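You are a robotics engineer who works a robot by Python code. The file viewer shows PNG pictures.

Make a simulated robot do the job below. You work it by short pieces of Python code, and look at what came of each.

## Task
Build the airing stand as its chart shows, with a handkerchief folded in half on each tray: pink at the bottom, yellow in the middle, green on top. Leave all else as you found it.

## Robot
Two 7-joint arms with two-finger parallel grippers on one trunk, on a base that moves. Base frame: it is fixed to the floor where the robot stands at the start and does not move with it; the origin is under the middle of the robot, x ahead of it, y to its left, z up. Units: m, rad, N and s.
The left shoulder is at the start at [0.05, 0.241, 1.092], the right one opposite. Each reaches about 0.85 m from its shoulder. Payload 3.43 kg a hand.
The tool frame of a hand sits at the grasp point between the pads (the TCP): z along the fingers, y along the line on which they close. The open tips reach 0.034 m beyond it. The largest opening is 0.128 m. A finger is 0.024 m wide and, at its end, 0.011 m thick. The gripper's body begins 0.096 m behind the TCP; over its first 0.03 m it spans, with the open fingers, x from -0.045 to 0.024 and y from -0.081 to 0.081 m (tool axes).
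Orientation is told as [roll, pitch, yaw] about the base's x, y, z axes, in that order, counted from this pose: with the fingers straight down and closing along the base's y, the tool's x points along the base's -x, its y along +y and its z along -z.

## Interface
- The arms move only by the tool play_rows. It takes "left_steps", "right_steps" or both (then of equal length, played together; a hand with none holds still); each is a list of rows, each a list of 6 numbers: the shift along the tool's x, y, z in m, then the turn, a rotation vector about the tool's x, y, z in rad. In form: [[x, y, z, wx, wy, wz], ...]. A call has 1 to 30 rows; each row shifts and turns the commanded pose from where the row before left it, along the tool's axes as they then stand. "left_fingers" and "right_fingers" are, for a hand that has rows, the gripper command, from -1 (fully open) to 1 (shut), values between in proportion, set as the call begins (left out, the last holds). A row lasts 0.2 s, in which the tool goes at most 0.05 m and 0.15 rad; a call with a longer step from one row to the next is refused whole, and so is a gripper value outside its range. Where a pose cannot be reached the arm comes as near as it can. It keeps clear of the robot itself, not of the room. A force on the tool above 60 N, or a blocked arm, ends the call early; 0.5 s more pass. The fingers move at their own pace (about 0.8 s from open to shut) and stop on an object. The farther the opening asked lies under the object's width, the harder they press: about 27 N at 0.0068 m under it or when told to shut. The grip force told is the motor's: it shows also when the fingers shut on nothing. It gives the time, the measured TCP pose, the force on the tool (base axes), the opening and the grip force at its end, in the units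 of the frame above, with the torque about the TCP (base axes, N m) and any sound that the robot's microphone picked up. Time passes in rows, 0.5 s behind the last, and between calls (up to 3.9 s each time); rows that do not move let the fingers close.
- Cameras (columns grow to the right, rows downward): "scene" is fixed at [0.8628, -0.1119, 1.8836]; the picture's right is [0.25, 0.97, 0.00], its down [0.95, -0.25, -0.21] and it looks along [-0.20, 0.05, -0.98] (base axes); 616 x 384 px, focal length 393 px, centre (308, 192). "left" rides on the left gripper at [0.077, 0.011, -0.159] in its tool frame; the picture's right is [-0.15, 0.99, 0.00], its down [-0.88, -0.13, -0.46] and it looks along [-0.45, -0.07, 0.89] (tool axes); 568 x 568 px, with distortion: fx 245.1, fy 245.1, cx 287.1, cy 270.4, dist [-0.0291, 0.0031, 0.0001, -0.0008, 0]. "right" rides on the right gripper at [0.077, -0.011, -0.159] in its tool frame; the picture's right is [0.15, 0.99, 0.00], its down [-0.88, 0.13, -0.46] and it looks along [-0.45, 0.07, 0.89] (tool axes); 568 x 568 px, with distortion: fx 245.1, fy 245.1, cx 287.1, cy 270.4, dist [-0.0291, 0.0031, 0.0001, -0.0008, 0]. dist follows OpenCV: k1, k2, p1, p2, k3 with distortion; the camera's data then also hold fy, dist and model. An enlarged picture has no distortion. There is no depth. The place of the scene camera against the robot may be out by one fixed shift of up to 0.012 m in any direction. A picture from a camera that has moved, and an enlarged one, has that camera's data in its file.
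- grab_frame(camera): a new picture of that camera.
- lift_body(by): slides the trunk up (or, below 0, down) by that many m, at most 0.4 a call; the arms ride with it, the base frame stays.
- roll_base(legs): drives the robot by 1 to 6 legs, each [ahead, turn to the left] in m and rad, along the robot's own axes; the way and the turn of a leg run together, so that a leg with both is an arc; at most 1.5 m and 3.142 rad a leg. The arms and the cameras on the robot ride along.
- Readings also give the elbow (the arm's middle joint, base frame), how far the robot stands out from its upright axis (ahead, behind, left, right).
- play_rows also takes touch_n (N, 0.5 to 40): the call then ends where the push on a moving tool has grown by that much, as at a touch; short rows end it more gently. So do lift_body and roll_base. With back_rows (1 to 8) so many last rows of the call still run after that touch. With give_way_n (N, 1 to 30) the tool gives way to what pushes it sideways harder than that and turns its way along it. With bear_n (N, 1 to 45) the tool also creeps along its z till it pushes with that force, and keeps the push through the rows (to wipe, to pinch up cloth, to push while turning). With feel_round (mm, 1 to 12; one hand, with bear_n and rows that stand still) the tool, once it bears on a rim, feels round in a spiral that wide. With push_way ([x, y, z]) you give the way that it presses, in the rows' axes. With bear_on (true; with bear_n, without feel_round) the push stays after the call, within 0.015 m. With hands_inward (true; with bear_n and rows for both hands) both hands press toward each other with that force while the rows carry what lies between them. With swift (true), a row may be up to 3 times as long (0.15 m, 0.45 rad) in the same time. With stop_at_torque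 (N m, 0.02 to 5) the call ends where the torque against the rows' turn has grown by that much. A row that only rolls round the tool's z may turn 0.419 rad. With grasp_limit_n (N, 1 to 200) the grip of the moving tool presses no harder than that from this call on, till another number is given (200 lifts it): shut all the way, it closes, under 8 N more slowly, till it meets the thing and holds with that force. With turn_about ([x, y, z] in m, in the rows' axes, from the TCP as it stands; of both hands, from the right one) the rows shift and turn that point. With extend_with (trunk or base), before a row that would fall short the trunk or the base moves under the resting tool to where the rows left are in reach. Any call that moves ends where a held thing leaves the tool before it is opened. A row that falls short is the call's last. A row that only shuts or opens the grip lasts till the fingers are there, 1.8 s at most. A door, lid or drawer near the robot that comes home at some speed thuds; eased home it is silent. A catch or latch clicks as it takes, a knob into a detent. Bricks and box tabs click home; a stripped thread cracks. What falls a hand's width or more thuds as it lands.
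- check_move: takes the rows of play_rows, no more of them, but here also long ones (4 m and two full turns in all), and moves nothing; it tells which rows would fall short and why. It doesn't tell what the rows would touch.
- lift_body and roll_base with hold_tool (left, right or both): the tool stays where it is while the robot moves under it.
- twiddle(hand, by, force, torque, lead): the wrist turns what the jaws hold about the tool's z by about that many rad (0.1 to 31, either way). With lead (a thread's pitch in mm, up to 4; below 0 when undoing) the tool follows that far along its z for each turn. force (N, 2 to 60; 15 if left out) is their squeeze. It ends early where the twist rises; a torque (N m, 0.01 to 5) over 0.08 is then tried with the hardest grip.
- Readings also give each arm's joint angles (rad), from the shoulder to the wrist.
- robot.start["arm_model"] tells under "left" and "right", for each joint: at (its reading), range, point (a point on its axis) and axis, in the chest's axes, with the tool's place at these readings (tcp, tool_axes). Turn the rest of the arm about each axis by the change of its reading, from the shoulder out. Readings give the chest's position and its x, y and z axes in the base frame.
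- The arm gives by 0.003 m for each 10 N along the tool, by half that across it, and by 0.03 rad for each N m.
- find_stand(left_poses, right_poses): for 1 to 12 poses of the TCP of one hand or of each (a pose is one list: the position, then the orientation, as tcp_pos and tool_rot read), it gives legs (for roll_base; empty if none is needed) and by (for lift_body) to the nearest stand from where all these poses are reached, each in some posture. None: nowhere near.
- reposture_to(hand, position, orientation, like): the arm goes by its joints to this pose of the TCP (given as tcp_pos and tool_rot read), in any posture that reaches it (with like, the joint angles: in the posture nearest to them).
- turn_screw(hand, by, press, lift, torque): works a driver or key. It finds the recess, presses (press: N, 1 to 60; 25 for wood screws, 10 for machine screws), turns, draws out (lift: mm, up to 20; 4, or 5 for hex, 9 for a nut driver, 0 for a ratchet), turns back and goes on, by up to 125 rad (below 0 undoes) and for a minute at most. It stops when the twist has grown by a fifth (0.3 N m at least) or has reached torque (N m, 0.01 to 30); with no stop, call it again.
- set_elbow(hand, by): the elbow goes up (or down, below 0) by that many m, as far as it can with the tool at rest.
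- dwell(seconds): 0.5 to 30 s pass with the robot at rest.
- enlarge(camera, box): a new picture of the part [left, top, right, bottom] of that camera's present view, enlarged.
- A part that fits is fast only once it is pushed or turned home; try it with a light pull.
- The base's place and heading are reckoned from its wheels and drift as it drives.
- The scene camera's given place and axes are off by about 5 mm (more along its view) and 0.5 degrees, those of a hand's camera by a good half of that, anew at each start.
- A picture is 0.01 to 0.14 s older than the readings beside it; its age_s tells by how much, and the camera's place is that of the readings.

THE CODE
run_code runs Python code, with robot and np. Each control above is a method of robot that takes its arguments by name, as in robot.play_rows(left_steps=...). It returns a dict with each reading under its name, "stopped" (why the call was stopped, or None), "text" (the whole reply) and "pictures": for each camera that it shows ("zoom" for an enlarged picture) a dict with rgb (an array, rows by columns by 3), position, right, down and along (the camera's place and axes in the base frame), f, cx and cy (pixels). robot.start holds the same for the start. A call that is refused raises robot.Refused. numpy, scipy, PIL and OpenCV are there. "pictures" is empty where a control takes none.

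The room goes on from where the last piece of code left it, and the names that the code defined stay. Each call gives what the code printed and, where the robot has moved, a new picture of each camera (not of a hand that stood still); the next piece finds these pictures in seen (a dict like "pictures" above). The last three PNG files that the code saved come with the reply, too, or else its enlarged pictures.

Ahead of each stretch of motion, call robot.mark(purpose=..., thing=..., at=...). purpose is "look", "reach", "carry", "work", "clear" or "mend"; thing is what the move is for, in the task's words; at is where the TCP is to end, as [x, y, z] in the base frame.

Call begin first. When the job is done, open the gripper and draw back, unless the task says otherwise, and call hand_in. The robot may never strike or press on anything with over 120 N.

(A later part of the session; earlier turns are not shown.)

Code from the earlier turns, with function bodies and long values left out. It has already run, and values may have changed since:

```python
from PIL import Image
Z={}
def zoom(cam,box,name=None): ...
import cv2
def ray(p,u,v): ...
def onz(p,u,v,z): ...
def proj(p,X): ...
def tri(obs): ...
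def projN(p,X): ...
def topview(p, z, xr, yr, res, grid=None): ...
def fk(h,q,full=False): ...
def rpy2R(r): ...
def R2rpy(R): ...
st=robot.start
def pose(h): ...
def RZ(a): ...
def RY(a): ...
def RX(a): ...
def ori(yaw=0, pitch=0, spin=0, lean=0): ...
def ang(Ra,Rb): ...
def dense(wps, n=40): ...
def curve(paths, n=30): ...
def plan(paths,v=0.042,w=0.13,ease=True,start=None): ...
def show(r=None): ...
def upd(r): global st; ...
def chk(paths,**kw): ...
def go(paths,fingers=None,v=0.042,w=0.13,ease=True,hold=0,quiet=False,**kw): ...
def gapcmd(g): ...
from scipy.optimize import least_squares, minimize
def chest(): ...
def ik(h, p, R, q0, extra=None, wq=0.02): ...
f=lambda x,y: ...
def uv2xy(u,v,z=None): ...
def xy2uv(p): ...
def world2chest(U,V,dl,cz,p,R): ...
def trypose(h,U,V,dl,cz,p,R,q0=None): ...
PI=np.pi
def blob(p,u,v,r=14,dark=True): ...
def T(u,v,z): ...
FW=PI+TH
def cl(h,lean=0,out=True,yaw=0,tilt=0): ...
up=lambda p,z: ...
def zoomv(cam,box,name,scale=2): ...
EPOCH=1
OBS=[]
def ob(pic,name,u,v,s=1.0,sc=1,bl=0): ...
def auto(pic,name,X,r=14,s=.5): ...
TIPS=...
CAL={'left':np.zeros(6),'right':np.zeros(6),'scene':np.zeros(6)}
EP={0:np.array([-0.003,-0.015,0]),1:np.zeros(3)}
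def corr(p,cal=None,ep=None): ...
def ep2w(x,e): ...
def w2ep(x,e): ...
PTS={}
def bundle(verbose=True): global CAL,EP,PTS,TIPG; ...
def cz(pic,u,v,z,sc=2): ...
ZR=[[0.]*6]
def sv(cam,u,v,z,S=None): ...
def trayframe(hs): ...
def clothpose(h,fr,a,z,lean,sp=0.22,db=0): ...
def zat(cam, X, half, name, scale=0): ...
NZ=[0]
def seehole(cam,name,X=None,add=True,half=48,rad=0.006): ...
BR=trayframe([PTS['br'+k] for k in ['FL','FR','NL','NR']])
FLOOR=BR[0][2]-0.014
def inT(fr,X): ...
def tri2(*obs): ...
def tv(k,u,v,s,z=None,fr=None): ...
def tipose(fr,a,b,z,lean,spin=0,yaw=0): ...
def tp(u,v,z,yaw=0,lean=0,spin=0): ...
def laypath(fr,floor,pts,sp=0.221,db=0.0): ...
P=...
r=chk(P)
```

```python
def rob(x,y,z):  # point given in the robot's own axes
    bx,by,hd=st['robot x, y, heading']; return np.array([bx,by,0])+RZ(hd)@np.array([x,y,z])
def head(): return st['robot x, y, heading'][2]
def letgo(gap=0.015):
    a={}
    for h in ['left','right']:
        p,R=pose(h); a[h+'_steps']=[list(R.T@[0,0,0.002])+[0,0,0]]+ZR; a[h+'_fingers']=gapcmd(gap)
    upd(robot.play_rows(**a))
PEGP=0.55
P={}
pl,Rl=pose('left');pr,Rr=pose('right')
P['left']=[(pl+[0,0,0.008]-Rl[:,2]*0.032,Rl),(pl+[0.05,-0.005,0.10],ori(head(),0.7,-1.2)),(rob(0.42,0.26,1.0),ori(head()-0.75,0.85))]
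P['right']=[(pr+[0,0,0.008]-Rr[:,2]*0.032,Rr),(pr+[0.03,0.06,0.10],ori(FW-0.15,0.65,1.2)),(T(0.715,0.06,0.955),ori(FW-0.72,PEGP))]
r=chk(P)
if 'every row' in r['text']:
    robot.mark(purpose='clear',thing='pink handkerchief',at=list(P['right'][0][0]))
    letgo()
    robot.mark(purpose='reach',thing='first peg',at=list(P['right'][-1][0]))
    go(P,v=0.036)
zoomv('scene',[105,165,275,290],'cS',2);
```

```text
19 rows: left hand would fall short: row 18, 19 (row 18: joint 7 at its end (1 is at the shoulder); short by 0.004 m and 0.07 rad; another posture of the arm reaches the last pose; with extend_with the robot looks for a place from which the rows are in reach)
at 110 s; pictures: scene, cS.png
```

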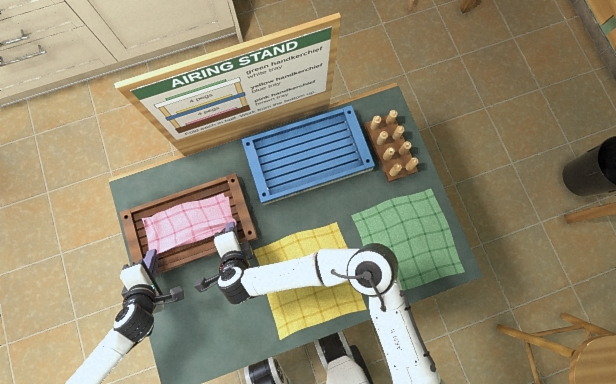

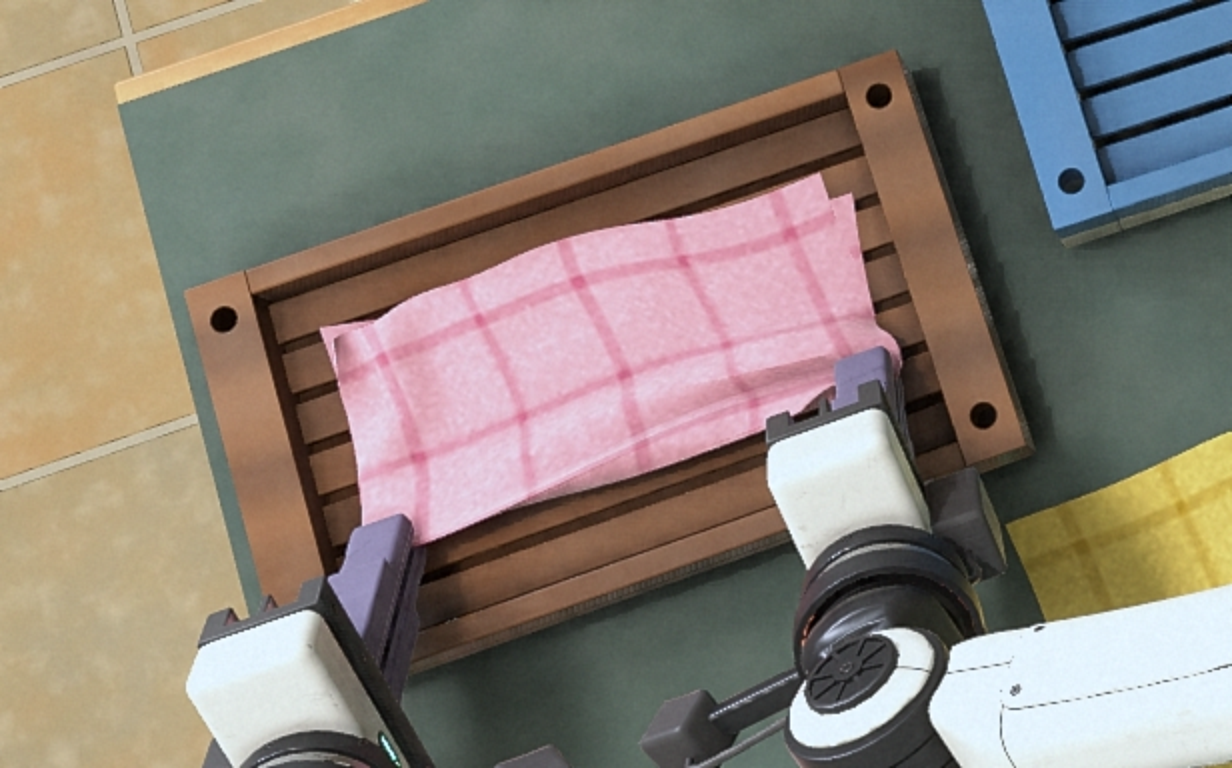

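```python
robot.mark(purpose='clear',thing='pink handkerchief',at=list(pr+[0,0,0.03]-Rr[:,2]*0.07))
letgo()
go({'left':[(pl+[0,0,0.008]-Rl[:,2]*0.032,Rl),(pl+[0,0,0.03]-Rl[:,2]*0.07,Rl)],'right':[(pr+[0,0,0.008]-Rr[:,2]*0.032,Rr),(pr+[0,0,0.03]-Rr[:,2]*0.07,Rr)]},v=0.022)
zoomv('right',[230,60,450,280],'cR',1.5);zoomv('left',[130,60,350,280],'cL',1.5);zoomv('scene',[105,165,275,290],'cS',2);
```

```text
t 112.5 stopped None base [1.2584, -0.2077, -2.985] chest z 1.0885 out [0.58, 0.28, 0.55, 0.33]
  left [0.7543, -0.5099, 0.9126] [-0.665, 0.007, -1.475] F [1.0, -1.5, -2.0] M [0.43, 0.19, -0.59] gap 0.0151 0.2 q [1.819, 0.956, -1.833, 2.044, -2.079, 1.133, -0.391] el [1.098, -0.72, 1.131]
  right [0.7316, -0.2907, 0.9134] [0.66, -0.002, 1.674] F [0.8, -1.4, 2.0] M [0.3, 0.07, 0.04] gap 0.0151 0.0 q [1.895, 0.173, -1.883, 1.74, -1.97, 1.314, 0.15] el [0.877, 0.014, 1.181]
   left joints allow a turn about the tool's z of [2.793, -3.491]
   right joints allow a turn about the tool's z of [3.491, -3.142]
at 113 s; pictures: scene, right, left, cR.png, cL.png, cS.png
```

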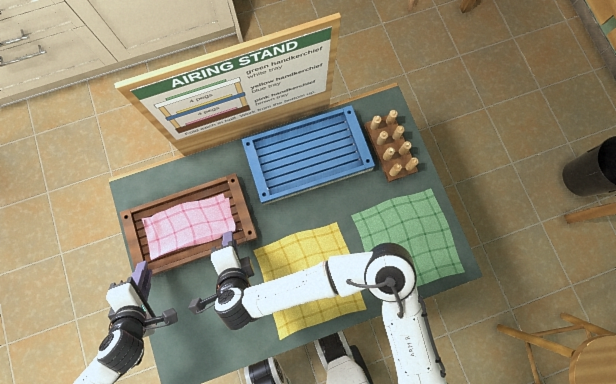

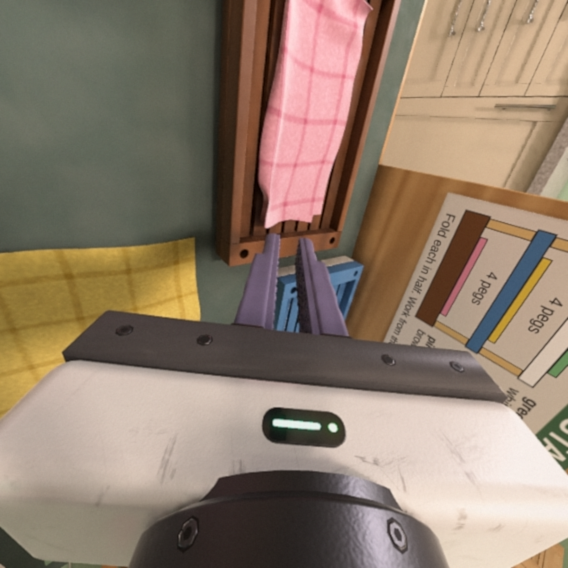

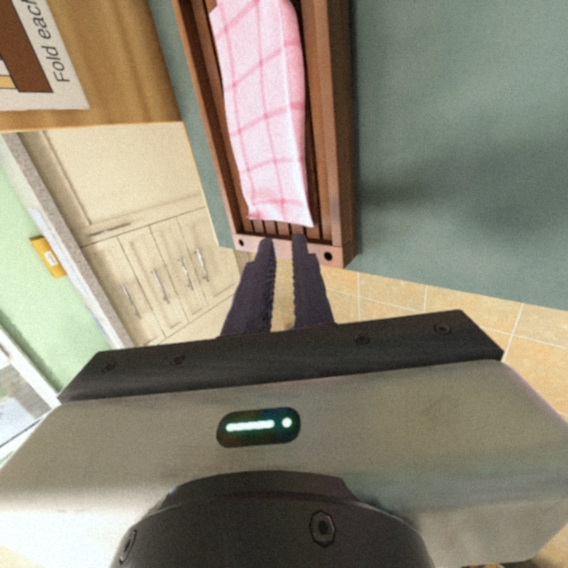

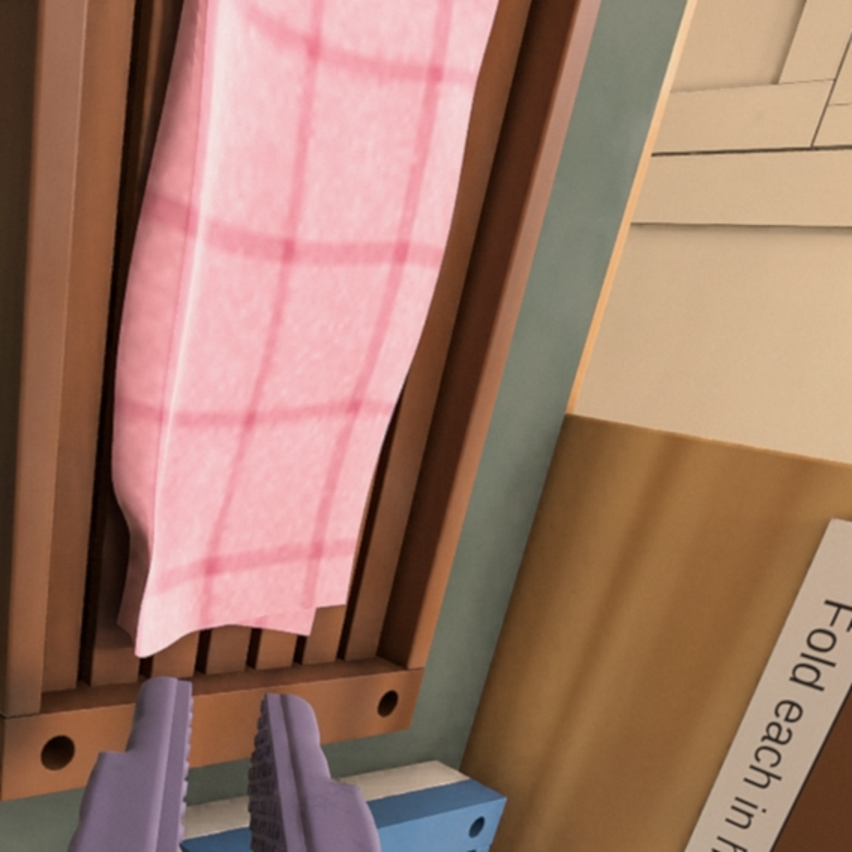

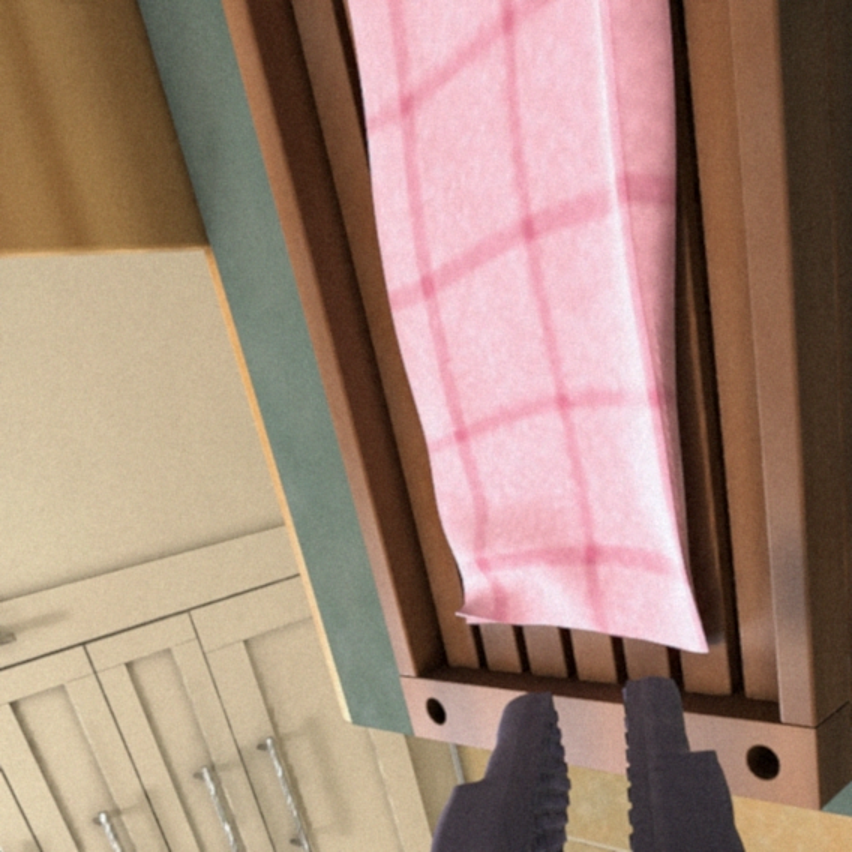

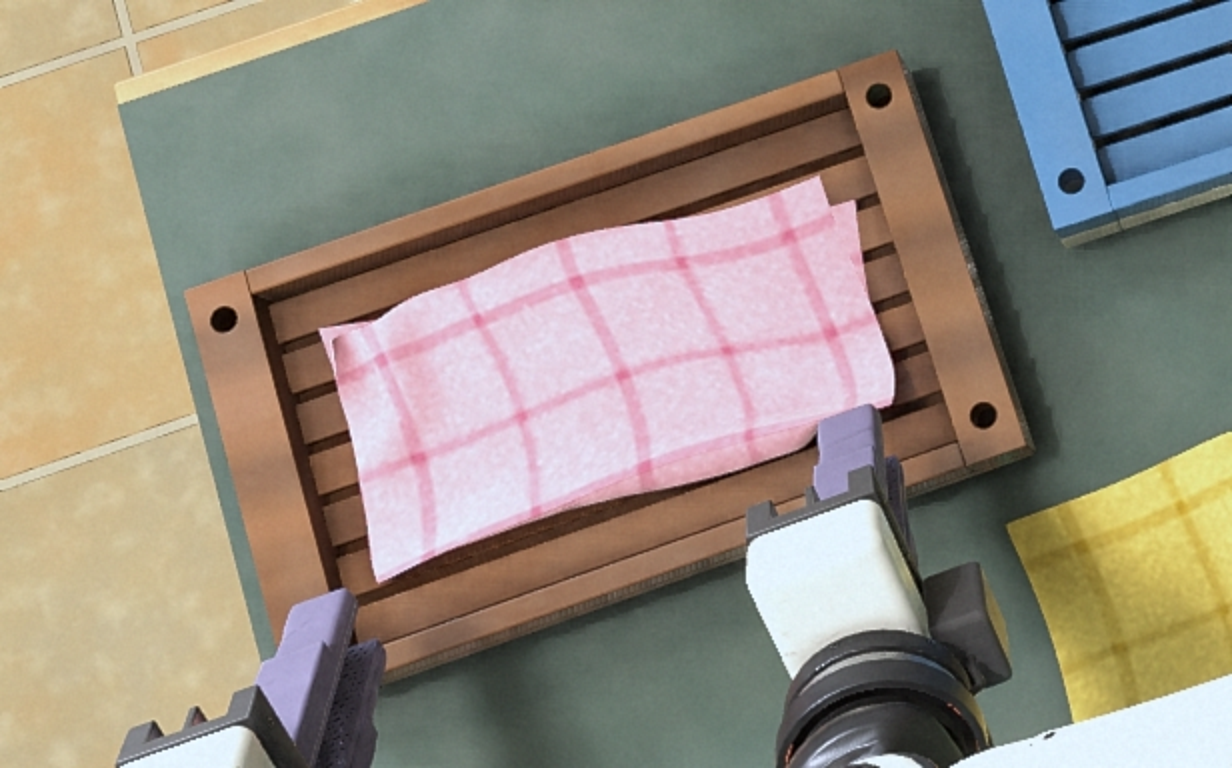

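```python
X,e=tri2(('cR',197,231,1.5),('cL',610,200,1.5),('cS',645,466,2)); print('crest',inT(BR,X),np.round(e,4))
X,e=tri2(('cR',290,251,1.5),('cL',529,230,1.5),('cS',622,374,2)); print('mid',inT(BR,X),np.round(e,4))
pl,Rl=pose('left');pr,Rr=pose('right')
P={'left':[(pl+[0.035,0.0,0.05],ori(head()-0.1,0.72,-0.9)),(rob(0.42,0.26,1.0),ori(head()-0.45,0.85))],
   'right':[(pr+[0.0,0.14,0.05],ori(FW-0.3,0.6,0.9)),(T(0.712,0.075,0.935),ori(FW-0.75,PEGP))]}
r=chk(P)
if 'every row' in r['text']:
    robot.mark(purpose='reach',thing='first peg',at=list(P['right'][-1][0]))
    go(P,{'right':gapcmd(0.036),'left':gapcmd(0.05)})
```

```text
crest [0.0477 0.0054 0.8014] [0.002  0.0027 0.0013]
mid [0.0025 0.0042 0.7865] [0.0008 0.0007 0.0001]
16 rows: every row is in reach
t 116.3 stopped None base [1.2584, -0.2077, -2.985] chest z 1.0896 out [0.54, 0.28, 0.61, 0.58]
  left [0.8839, -0.5288, 1.0006] [-0.002, -0.85, 2.855] F [1.0, -0.3, 0.1] M [0.16, -0.23, -0.26] gap 0.0502 0.1 q [2.133, 1.599, -1.826, 2.457, -1.726, 1.011, -2.625] el [1.285, -0.76, 1.091]
  right [0.7046, 0.1322, 0.9343] [0.0, -0.543, 2.468] F [1.1, -1.2, 2.1] M [0.35, -0.11, 0.18] gap 0.036 0.1 q [2.166, 1.129, -2.14, 1.939, -1.897, 1.475, -1.527] el [1.004, 0.275, 1.163]
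   left joints allow a turn about the tool's z of [0.349, -5.585]
   right joints allow a turn about the tool's z of [4.538, -1.396]
at 116 s; pictures: scene, right, left
```

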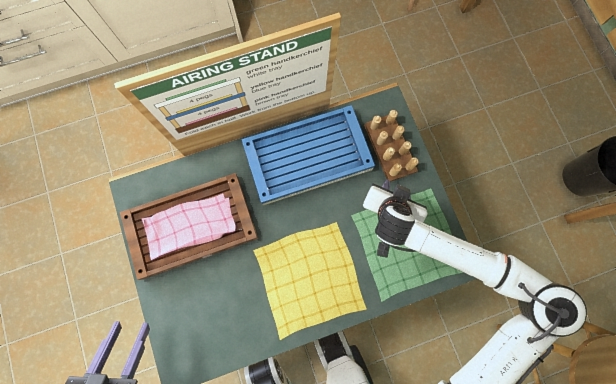

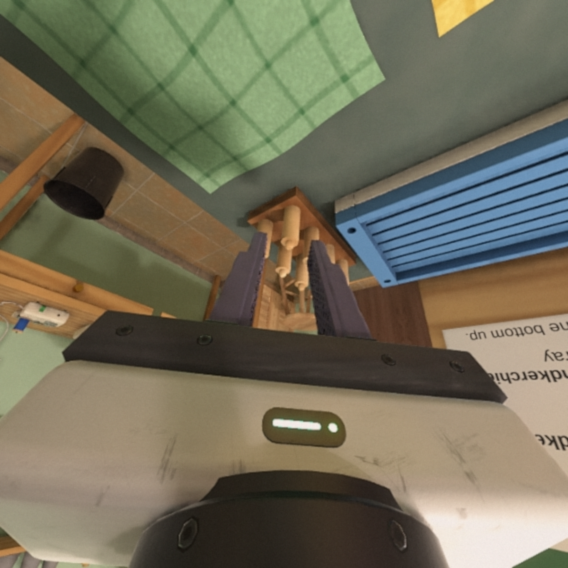

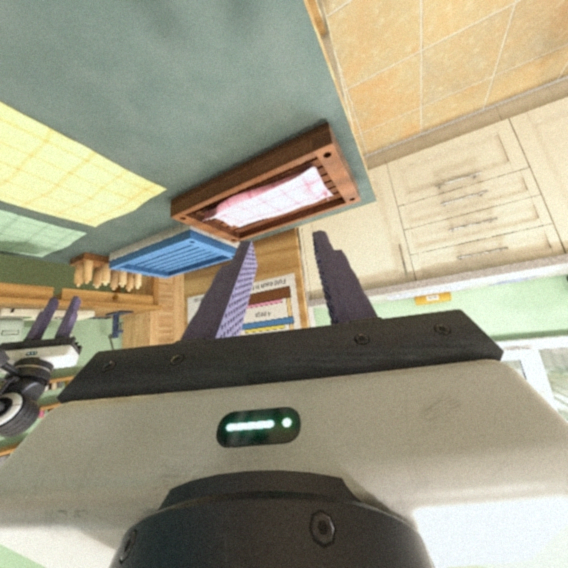

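```python
seehole('right','blFR'); seehole('right','blNR',X=PTS['blNL']+PTS['blFR']-PTS['blFL'])
zoomv('right',[240,180,350,290],'g1R',2);zoomv('scene',[355,105,435,185],'g1S',2);zoomv('left',[60,225,160,325],'g1L',1.5);
```

```text
right blFR off px [3.1 0.1] r 19.7 area 0.56 d mm [-0.4 -0.8] True
right blNR off px [4.  1.6] r 26.2 area 0.73 d mm [-0.9 -0.6] True
at 116 s; pictures: g1R.png, g1S.png, g1L.png
```

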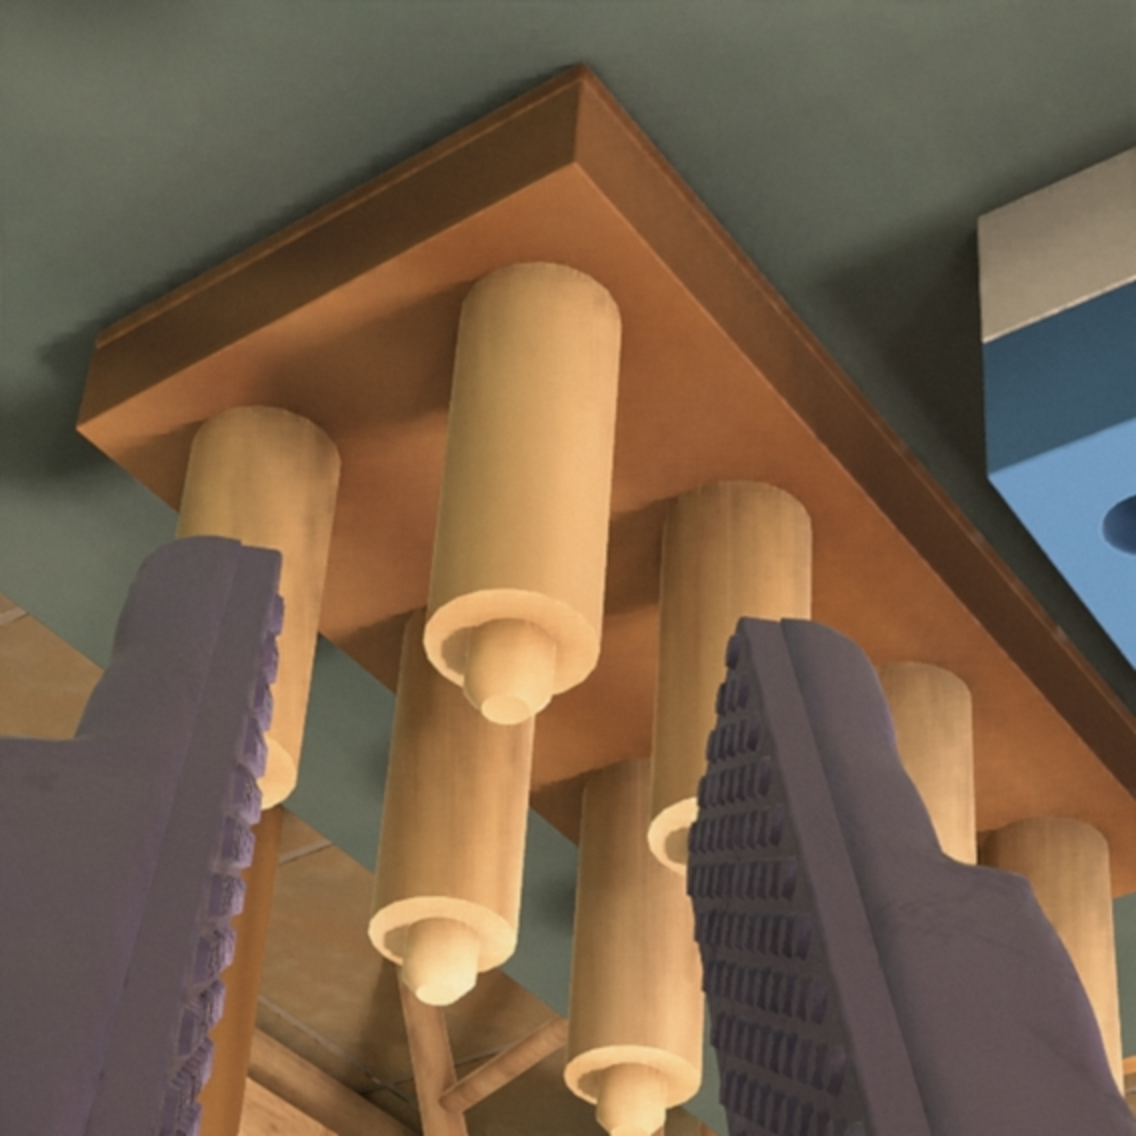

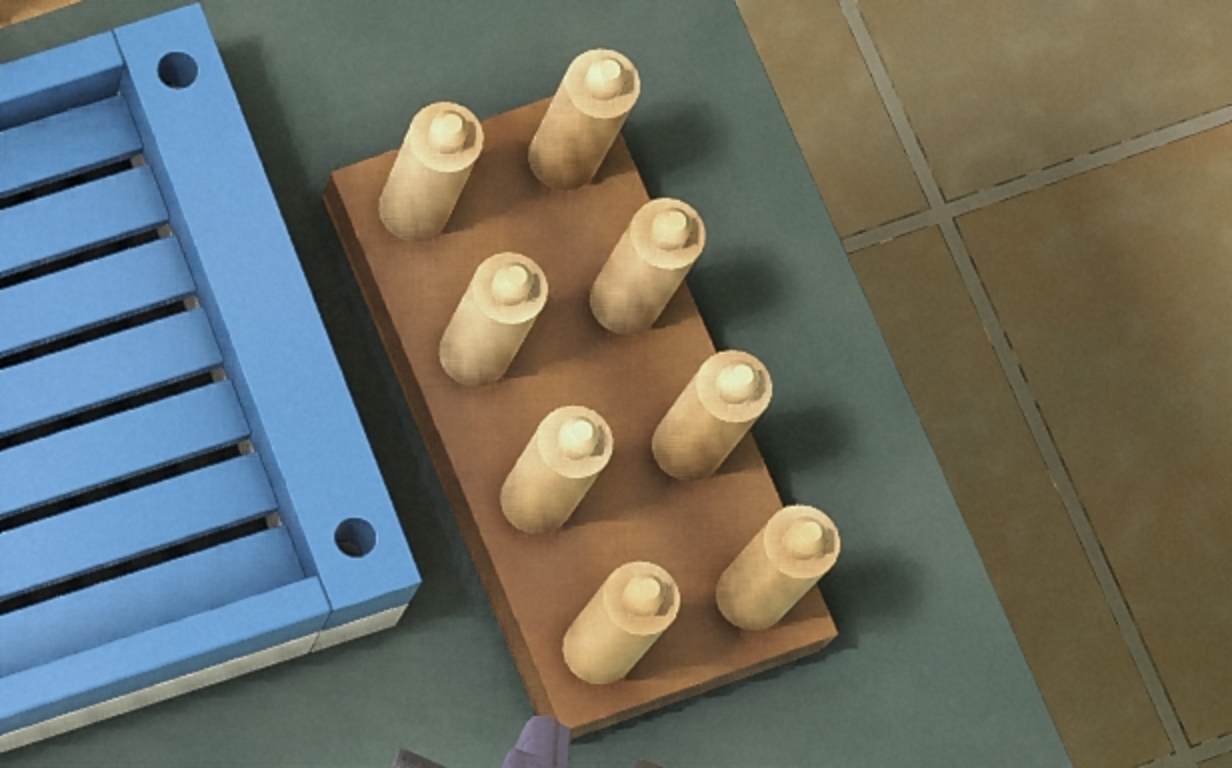

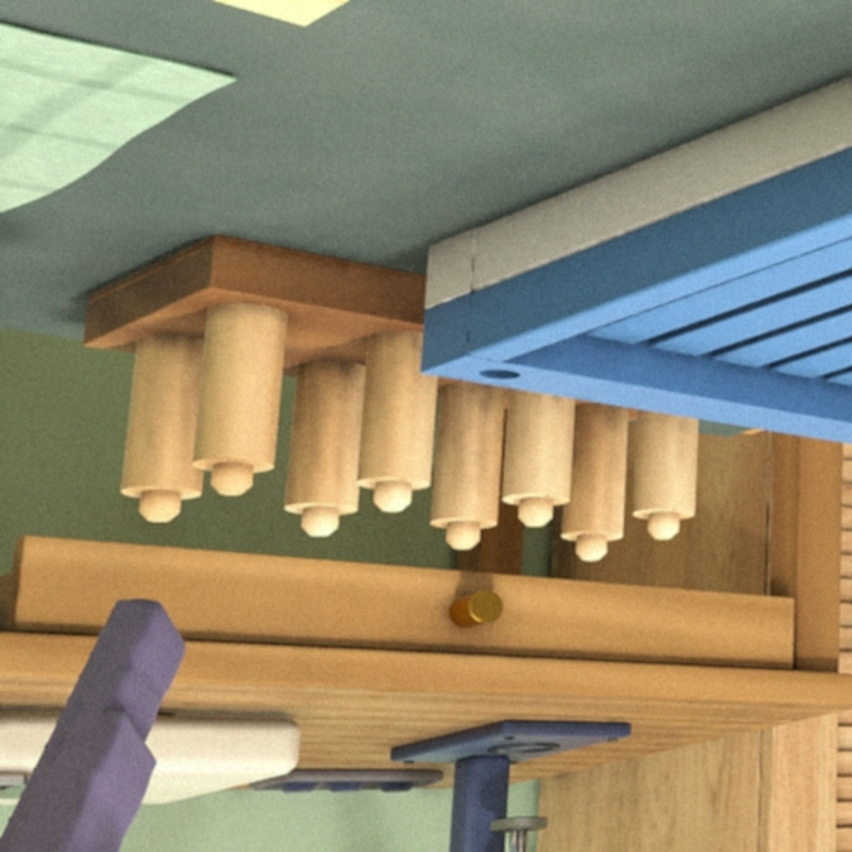

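```python
for n,uv in {'pg00':(507,708),'pg11':(438,992),'sh00':(513,645),'sh11':(443,936),'sh12':(632,1076),'rk0':(576,163),'rk1':(77,429),'blcNR':(988,476)}.items(): ob('g1R',n,*uv,1.5,2)
for n,uv in {'pg00':(646,590),'pg01':(582,433),'pg02':(515,278),'pg03':(450,125),'pg10':(810,533),'pg11':(741,376),'pg12':(674,223),'pg13':(608,72),'sh00':(641,600),'sh11':(734,386),'sh12':(667,234),'rk1':(838,635),'blcNR':(421,581)}.items(): ob('g1S',n,*uv,1.0,2)
for n,uv in {'pg00':(231,493),'pg10':(159,520),'pg11':(320,534),'pg01':(392,510),'pg12':(462,548),'pg02':(535,525),'pg13':(591,559),'pg03':(663,538),'sh00':(234,465),'sh11':(322,509),'rk0':(210,287),'rk1':(84,346),'blcNR':(421,373)}.items(): ob('g1L',n,*uv,1.5,1.5)
ob('g1S','blFR',177,70,.5,2,16);ob('g1S','blNR',355,537,.5,2,16)
ob('L1','pg03',288,366,1.5);ob('L1','pg13',386,348,1.5)
TIPS+=[('g1R',281/2,551/2,-1,0.036),('g1R',742/2,619/2,1,0.036)]
bundle()
for n in PTS:
    if n[:2] in('pg','sh','rk','bl','br'): print(n,PTS[n],xy2uv(PTS[n]))
q=corr(Z['g1R']); d=(PTS['sh00']-q['position'])@q['along']
print('body dia',(602-424)/2/q['f']*d,'spigot',(556-465)/2/q['f']*d,'tip',(533-481)/2/q['f']*d)
print('table',tv('g1R',583,63,2,0.76,(np.zeros(3),np.array([1,0,0]),np.array([0,1,0]),0)))
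```

```text
rms 0.2538045159778058 tips [ 1.3  3.2  2.7  1.4  0.6  0.3 -0.5 -0.  -1.  -0.  -0.5 -1.5] [0.0106 0.0325 0.001 ]
{'left': array([ 0.0034,  0.001 , -0.0027,  0.0006, -0.0027,  0.0049]), 'right': array([-0.002 ,  0.0002, -0.0024,  0.0007,  0.0025, -0.0008]), 'scene': array([-0.0155, -0.0167, -0.0017, -0.0034,  0.0014, -0.0161])} {1: array([0., 0., 0.]), 0: array([-0.0227, -0.0217, -0.0022])}
blFL [ 0.4492 -0.202   0.8076] [ 0.4316 -0.2372  0.8076]
blFR [0.4249 0.1052 0.808 ] [0.4319 0.0709 0.808 ]
blNL [ 0.6046 -0.1895  0.8073] [ 0.5875 -0.2373  0.8073]
blNR [0.5801 0.1177 0.8081] [0.5877 0.0709 0.8081]
blcNR [0.5975 0.1332 0.8077] [0.6062 0.0851 0.8077]
brFL [ 0.5742 -0.5738  0.8017] [ 0.5265 -0.6178  0.8017]
brFR [ 0.543  -0.267   0.8016] [ 0.52   -0.3096  0.8016]
brNL [ 0.7294 -0.5582  0.802 ] [ 0.6824 -0.6147  0.802 ]
brNR [ 0.6983 -0.2513  0.8015] [ 0.676  -0.3063  0.8015]
pg00 [0.6244 0.1857 0.8461] [0.6373 0.1352 0.8461]
pg01 [0.5749 0.1809 0.846 ] [0.5875 0.1344 0.846 ]
pg02 [0.5252 0.1753 0.8462] [0.5376 0.1327 0.8462]
pg03 [0.4748 0.1703 0.8449] [0.4869 0.1318 0.8449]
pg10 [0.6192 0.2358 0.8459] [0.6361 0.1856 0.8459]
pg11 [0.5693 0.2306 0.8456] [0.586  0.1844 0.8456]
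pg12 [0.5201 0.225  0.8462] [0.5364 0.1827 0.8462]
pg13 [0.4701 0.2197 0.8455] [0.4862 0.1814 0.8455]
rk0 [0.6459 0.1685 0.7797] [0.6573 0.1163 0.7797]
rk1 [0.6371 0.2576 0.7799] [0.6557 0.2059 0.7799]
sh00 [0.6245 0.1861 0.8362] [0.6373 0.1356 0.8362]
sh11 [0.5691 0.2311 0.8357] [0.5857 0.1848 0.8357]
sh12 [0.5194 0.2258 0.8351] [0.5358 0.1836 0.8351]
body dia 0.022200574286385492 spigot 0.011349731798095952 tip 0.006485561027483401
table [0.6456 0.1688 0.76  ]
at 116 s; pictures: none, as the robot has not moved
```

```python
RACKZ=0.780; GH=0.034; GD=0.016   # grip height over the lower shoulder; crossing beyond the TCP
def pegpose(base,yaw,dz=0,pitch=None):
    R=ori(yaw,PEGP if pitch is None else pitch)
    return np.array([base[0],base[1],base[2]+GH+dz])-R[:,2]*GD,R
def pegbase(n):
    X=(PTS['pg'+n]+PTS['sh'+n])/2 if 'sh'+n in PTS else PTS['pg'+n]
    return w2ep(np.array([X[0],X[1],RACKZ]),EP[EPOCH])
PY=FW-0.76
g,R=pegpose(pegbase('00'),PY)
robot.mark(purpose='reach',thing='first peg',at=list(g))
go({'right':[(g-R[:,2]*0.05+[0,0,0.005],R),(g,R)]},v=0.025)
zoomv('right',[235,190,345,300],'a',1.5);
```

```text
t 118.0 stopped None base [1.2584, -0.2077, -2.985] chest z 1.0889 out [0.6, 0.28, 0.61, 0.57]
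  left [0.8837, -0.5288, 1.0005] [-0.004, -0.848, 2.857] F [0.9, -0.1, 0.6] M [0.16, -0.22, -0.3] gap 0.0502 0.0 q [2.135, 1.597, -1.824, 2.457, -1.724, 1.012, -2.623] el [1.285, -0.76, 1.091]
  right [0.6299, 0.1806, 0.8277] [0.002, -0.55, 2.464] F [1.4, -1.3, 2.1] M [0.21, 0.09, 0.03] gap 0.036 0.0 q [1.843, 1.042, -2.143, 1.58, -2.016, 1.15, -1.613] el [0.968, 0.255, 1.124]
   right joints allow a turn about the tool's z of [4.712, -1.396]
at 118 s; pictures: scene, right, a.png
```

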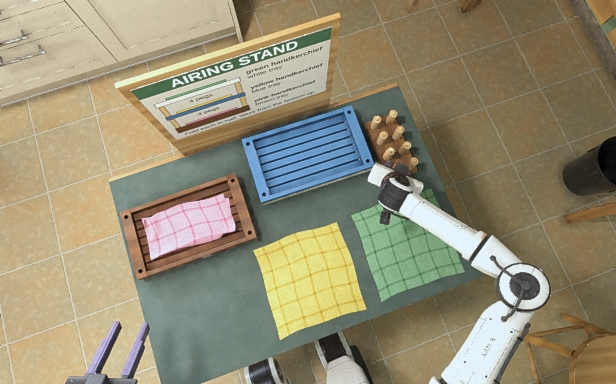

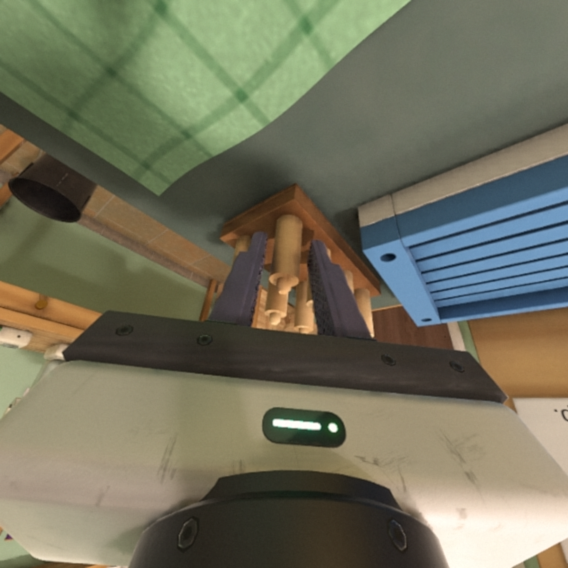

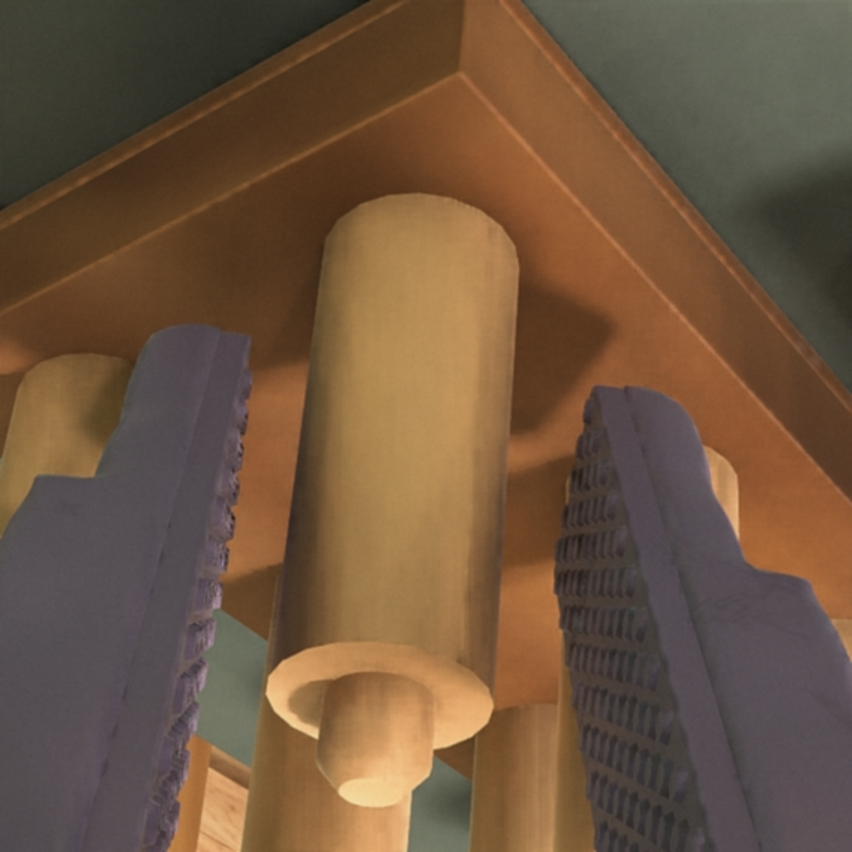

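```python
Z['g2R']=Z['a']
for n,uv in {'pg00':(371,793),'sh00':(381,697),'rk0':(461,72)}.items(): ob('g2R',n,*uv,1.0,1.5)
seehole('right','blNR');
bundle(False); print(PTS['pg00'],PTS['sh00'],PTS['rk0'],CAL['right'])
G0=pose('right')
upd(robot.play_rows(right_steps=ZR,right_fingers=1)); print(st['right_finger_gap'],st['right_finger_force'],st['right_contact_force'],st['right_tcp_pos'])
G1=pose('right')
zoomv('right',[235,190,345,300],'held0',0)
robot.mark(purpose='carry',thing='first peg',at=list(pegpose(PTS['brFL'],FW+0.7)[0]))
p,R=pose('right')
go({'right':[(p+[0,0,0.024],R)]},v=0.012)
zoomv('right',[235,190,345,300],'held1',1.5);
```

```text
right blNR off px [-2.4  1.9] r 43.6 area 0.63 d mm [-0.4  0.4] True
[0.6254 0.1857 0.8474] [0.6252 0.1859 0.837 ] [0.6465 0.1685 0.7805] [-0.0017  0.0001 -0.003  -0.0002  0.0015 -0.0006]
0.0202 27.2 [1.4, -1.4, 1.7] [0.6299, 0.1804, 0.8288]
t 120.0 stopped None base [1.2584, -0.2077, -2.985] chest z 1.0889 out [0.6, 0.28, 0.61, 0.57]
  left [0.8838, -0.5288, 1.0004] [-0.004, -0.848, 2.857] F [0.9, -0.2, 0.4] M [0.18, -0.19, -0.32] gap 0.0502 0.0 q [2.135, 1.597, -1.824, 2.457, -1.724, 1.012, -2.623] el [1.285, -0.76, 1.091]
  right [0.6305, 0.1799, 0.8526] [0.002, -0.55, 2.464] F [-0.4, 0.9, 1.4] M [-0.17, -0.22, 0.19] gap 0.0202 26.4 q [1.888, 1.056, -2.121, 1.595, -1.99, 1.201, -1.648] el [0.972, 0.258, 1.131]
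   right joints allow a turn about the tool's z of [4.712, -1.396]
at 120 s; pictures: scene, right, held1.png
```

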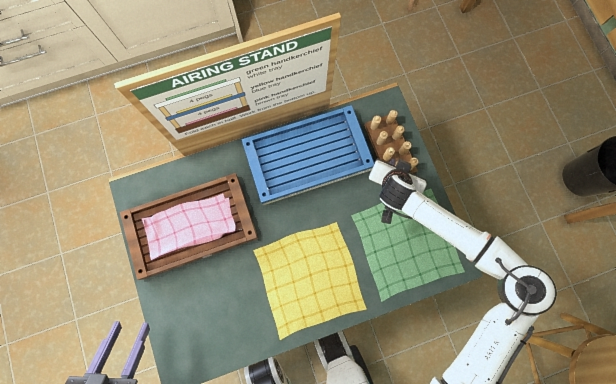

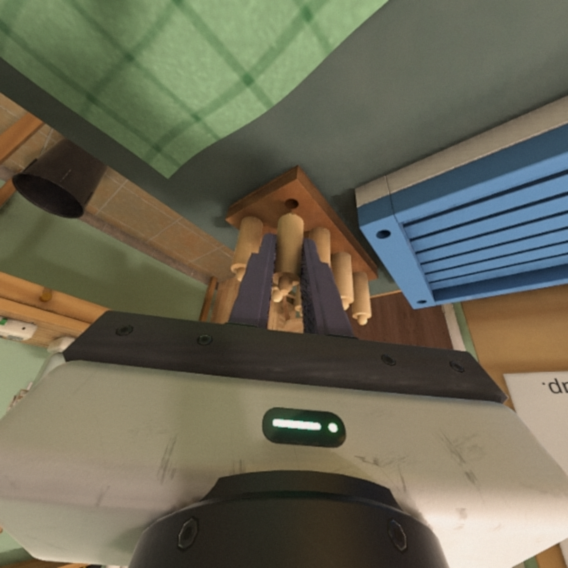

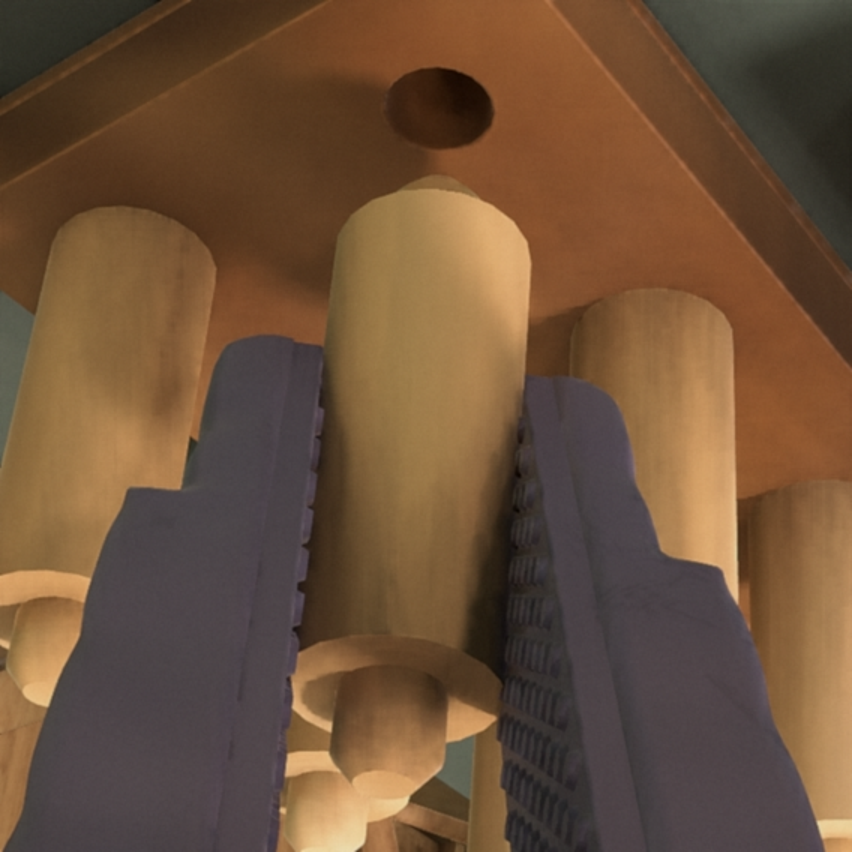

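```python
u,v,a=blob(Z['held1'],439/1.5,108/1.5,55); print(u*1.5,v*1.5)
RACKZ=PTS['rk0'][2]
hole=onz(corr(Z['held1']),u,v,RACKZ); print('rack hole',hole,PTS['sh00'],RACKZ)
OBS.append(('held1','rh00',u,v,1.0)); seehole('scene','rh00',X=hole,half=32,rad=0.007)
def intool(X,G): return G[1].T@(np.array(X)-G[0])
PB=intool(hole,G1); print('peg base in tool',PB,'axis',G1[1].T@[0,0,1])
p,R=pose('right')
go({'right':[(p+[0.012,-0.01,0.05],R),(p+[0.04,-0.04,0.075],R)]},quiet=True)
upd(robot.roll_base(legs=[[0,0.62]])); show()
EPOCH=2; EP[2]=np.zeros(3)
```

```text
415.3396218416144 124.22083262675937
rack hole [0.6238 0.1894 0.7805] [0.6252 0.1859 0.837 ] 0.7805352488879848
scene rh00 off px [5.5 4. ] r 14.5 area 3.65 d mm [2.4 2. ] False
peg base in tool [ 0.0165 -0.0033  0.0465] axis [-0.5244  0.0017 -0.8515]
t 123.5 stopped None base [1.2612, -0.2052, -2.368] chest z 1.0894 out [0.56, 0.28, 0.61, 0.58]
  left [1.1425, -0.6878, 1.0006] [-0.003, -0.848, -2.805] F [1.3, 0.2, 0.0] M [0.28, 0.06, -0.25] gap 0.0502 0.0 q [2.131, 1.599, -1.824, 2.456, -1.724, 1.011, -2.625] el [1.603, -0.642, 1.091]
  right [0.5794, -0.2671, 0.9267] [0.002, -0.55, 3.086] F [0.0, 0.4, 2.0] M [0.0, -0.22, 0.2] gap 0.0202 27.0 q [2.063, 1.087, -2.073, 1.803, -1.922, 1.429, -1.59] el [0.765, 0.019, 1.156]
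at 123 s; pictures: scene, right, left, 203_zoom.png
```

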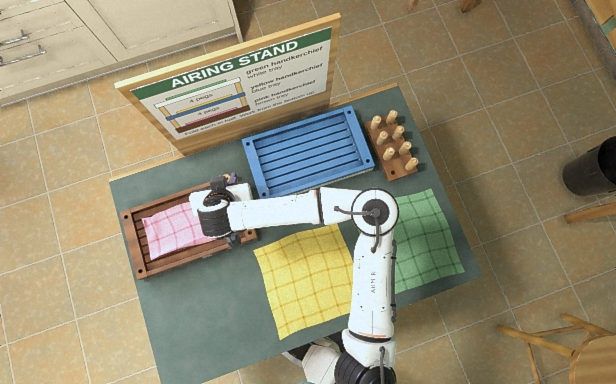

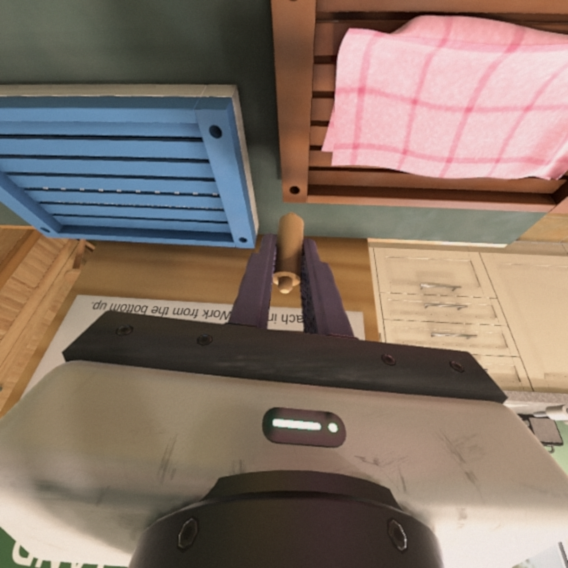

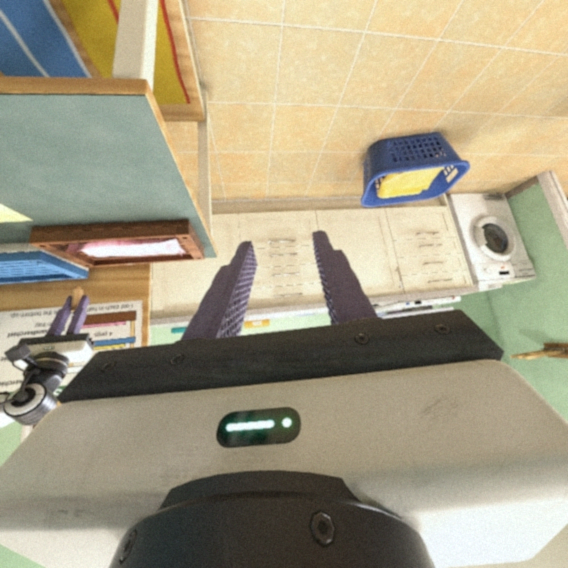

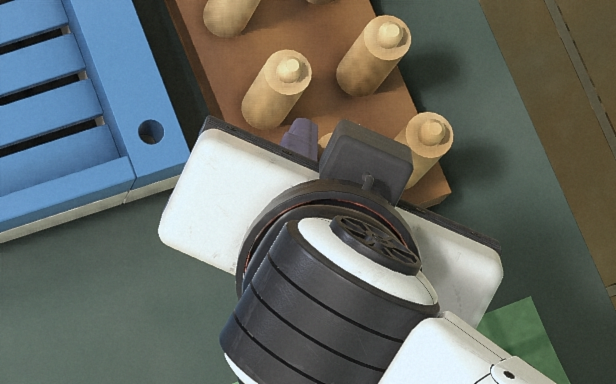

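```python
OBS[:]=[o for o in OBS if o[1]!='rh00']
hole=onz(corr(Z['held1']),440/1.5,108.5/1.5,RACKZ); PB=intool(hole,G1); print(hole,'peg base in tool',PB)
def circ(q,X,r,n=48,axis=None):
    t=np.linspace(0,2*PI,n,endpoint=False)
    u,v=projN(q,np.array(X)+r*np.c_[np.cos(t),np.sin(t),0*t]); return np.c_[u,v]
def findhole(p,X,rad=0.006,rng=0.008):
    q=corr(p); g=cv2.GaussianBlur(p['rgb'].astype(np.float32).mean(2),(0,0),0.8)
    from scipy.ndimage import map_coordinates as mc
    def score(d,k=0.12):
        Y=X+[d[0],d[1],0]; r=rad*(d[2] if len(d)>2 else 1)
        a=circ(q,Y,r*(1-k))-0.5; b=circ(q,Y,r*(1+k))-0.5
        ia=mc(g,[a[:,1],a[:,0]],order=1,mode='nearest'); ib=mc(g,[b[:,1],b[:,0]],order=1,mode='nearest')
        x=(ib-ia)/(ib+ia+1); return np.mean(np.sign(x)*np.sqrt(np.abs(x)))
    xs=np.arange(-rng,rng+1e-9,0.0008)
    best=max(((score([x,y],0.22),x,y) for x in xs for y in xs))
    s=minimize(lambda d:-score([d[0]*1e-3,d[1]*1e-3,1+d[2]*0.1],0.06),[best[1]*1e3,best[2]*1e3,0],method='Nelder-Mead',options=dict(initial_simplex=np.array([best[1]*1e3,best[2]*1e3,0])+np.r_[np.zeros((1,3)),np.eye(3)*0.4],xatol=0.01,fatol=1e-5))
    Y=X+[s.x[0]*1e-3,s.x[1]*1e-3,0]
    return Y,proj(q,Y),-s.fun,rad*(1+s.x[2]*0.1)
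def seehole(cam,name,X=None,add=True,half=48,rng=0.008,keep=False):
    X=np.array(PTS[name] if X is None else X,float)
    NZ[0]+=1; k='z%d'%NZ[0]; p=zat(cam,X,half if cam!='scene' else 32,k)
    if p is None: print(name,'not in view'); return
    Y,uv,s,r=findhole(p,X,rng=rng); ok=s>0.25 and 0.0052<r<0.0068
    print(cam,name,'d mm',((Y-X)*1000).round(1)[:2],'score',round(s,2),'r',round(r*1000,2),ok)
    if ok and add: OBS.append((k,name,uv[0],uv[1],1.0))
    if keep:
        im=p['rgb'].copy(); cv2.polylines(im,[np.round((circ(corr(p),Y,r)-.5)*16).astype(np.int32)],True,(255,0,0),1,cv2.LINE_AA,4); Image.fromarray(im).save(k+'.png')
    return Y if ok else None
for n in ['brFR','blNL','blFL','blFR']: seehole('right',n,keep=n[:2]=='br')
for n in ['brNL','brFL','blNR','blFR','blFL']: seehole('scene',n)
bundle()
```

```text
[0.6246 0.1855 0.7805] peg base in tool [ 0.0191 -0.0008  0.0449]
right brFR d mm [-1.1 -1.5] score 0.71 r 5.96 True
right blNL d mm [-1.4 -1.1] score 0.64 r 6.04 True
right blFL d mm [-1.2 -1.5] score 0.56 r 5.94 True
right blFR d mm [-1.  -2.8] score 0.43 r 5.96 True
scene brNL d mm [ 0.1 -0. ] score 0.7 r 5.79 True
scene brFL d mm [-0.1  0. ] score 0.7 r 5.76 True
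scene blNR d mm [-0.   0.2] score 0.51 r 5.92 True
scene blFR d mm [-0.1  0.2] score 0.53 r 5.91 True
scene blFL d mm [-0.   0.3] score 0.55 r 5.9 True
rms 0.2772862132990713 tips [ 1.2  3.2  2.6  1.3  0.6  0.3 -0.4 -0.  -1.1  0.  -0.7 -1.6] [0.0109 0.0318 0.0009]
{'left': array([ 0.0034,  0.0009, -0.0031, -0.0004, -0.003 ,  0.005 ]), 'right': array([-0.0017,  0.0001, -0.003 , -0.0002,  0.0015, -0.0007]), 'scene': array([-0.0139, -0.0167, -0.0018, -0.0023,  0.0011, -0.0153])} {1: array([0., 0., 0.]), 0: array([-0.0244, -0.0227, -0.0071]), 2: array([ 0.0011,  0.0011, -0.002 ])}
at 123 s; pictures: z14.png
```

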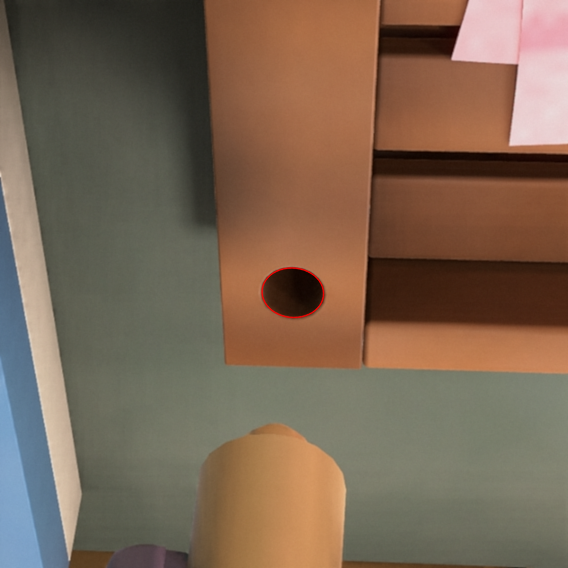

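```python
def Wp(n): return w2ep(PTS[n],EP[EPOCH])
def pegover(X,yaw,dz,PBt=None):
    R=ori(yaw,PEGP); return np.array(X)+[0,0,dz]-R@(PB if PBt is None else PBt),R
def overlay(name,base_t=None,holes=(),sc=1.5,save=None):
    p=Z[name]; q=corr(p); im=cv2.resize(p['rgb'],None,fx=sc,fy=sc,interpolation=cv2.INTER_CUBIC)
    def dr(X,r,col): cv2.polylines(im,[np.round((circ(q,X,r)*sc-.5)*16).astype(np.int32)],True,col,1,cv2.LINE_AA,4)
    if base_t is not None:
        B=ep2w(p['tcp']+p['R']@base_t,EP[p['epoch']])
        dr(B,0.011,(255,0,0)); dr(B+[0,0,0.056],0.011,(255,0,0)); dr(B+[0,0,0.0662],0.0032,(255,0,0)); dr(B-[0,0,0.0102],0.0032,(255,0,0))
    for X in holes: dr(X,0.006,(0,255,0))
    Image.fromarray(im).save((save or name)+'.png')
PB=np.array([0.0191,0,0.0449])
YFL=FW+0.72
g,R=pegover(Wp('brFL'),YFL,0.024)
p0,R0_=pose('right')
P={'right':[(g+[0.015,0.03,0.035],ori(YFL-0.07,PEGP)),(g,R)]}
r=chk({'right':P['right']+[pegover(Wp('brFL'),YFL,-0.005)]})
if 'every row' in r['text']: go(P)
zoomv('right',[235,190,345,300],'a',0)
Y,uv,s,rr=findhole(Z['a'],PTS['brFL']); print((Y-PTS['brFL'])*1000,s,rr)
overlay('a',PB,[Y]); overlay('held1',PB,[hole])
```

```text
10 rows: every row is in reach
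t 126.2 stopped None base [1.2612, -0.2052, -2.366] chest z 1.089 out [0.77, 0.28, 0.61, 0.41]
  left [1.1429, -0.6881, 1.0005] [-0.003, -0.848, -2.803] F [1.2, 0.2, 0.7] M [0.22, 0.04, -0.31] gap 0.0502 0.0 q [2.133, 1.599, -1.822, 2.456, -1.723, 1.012, -2.625] el [1.603, -0.642, 1.09]
  right [0.5784, -0.57, 0.875] [0.0, -0.557, -2.344] F [2.0, 0.6, 2.0] M [0.11, 0.24, 0.04] gap 0.0202 26.6 q [1.672, 0.386, -1.868, 0.892, -1.627, 0.942, -2.571] el [0.777, -0.204, 1.113]
   right joints allow a turn about the tool's z of [5.585, -0.349]
[-0.6083 -1.1458  0.    ] 0.7724371552467346 0.00614107357560401
at 126 s; pictures: scene, right, a.png, held1.png
```

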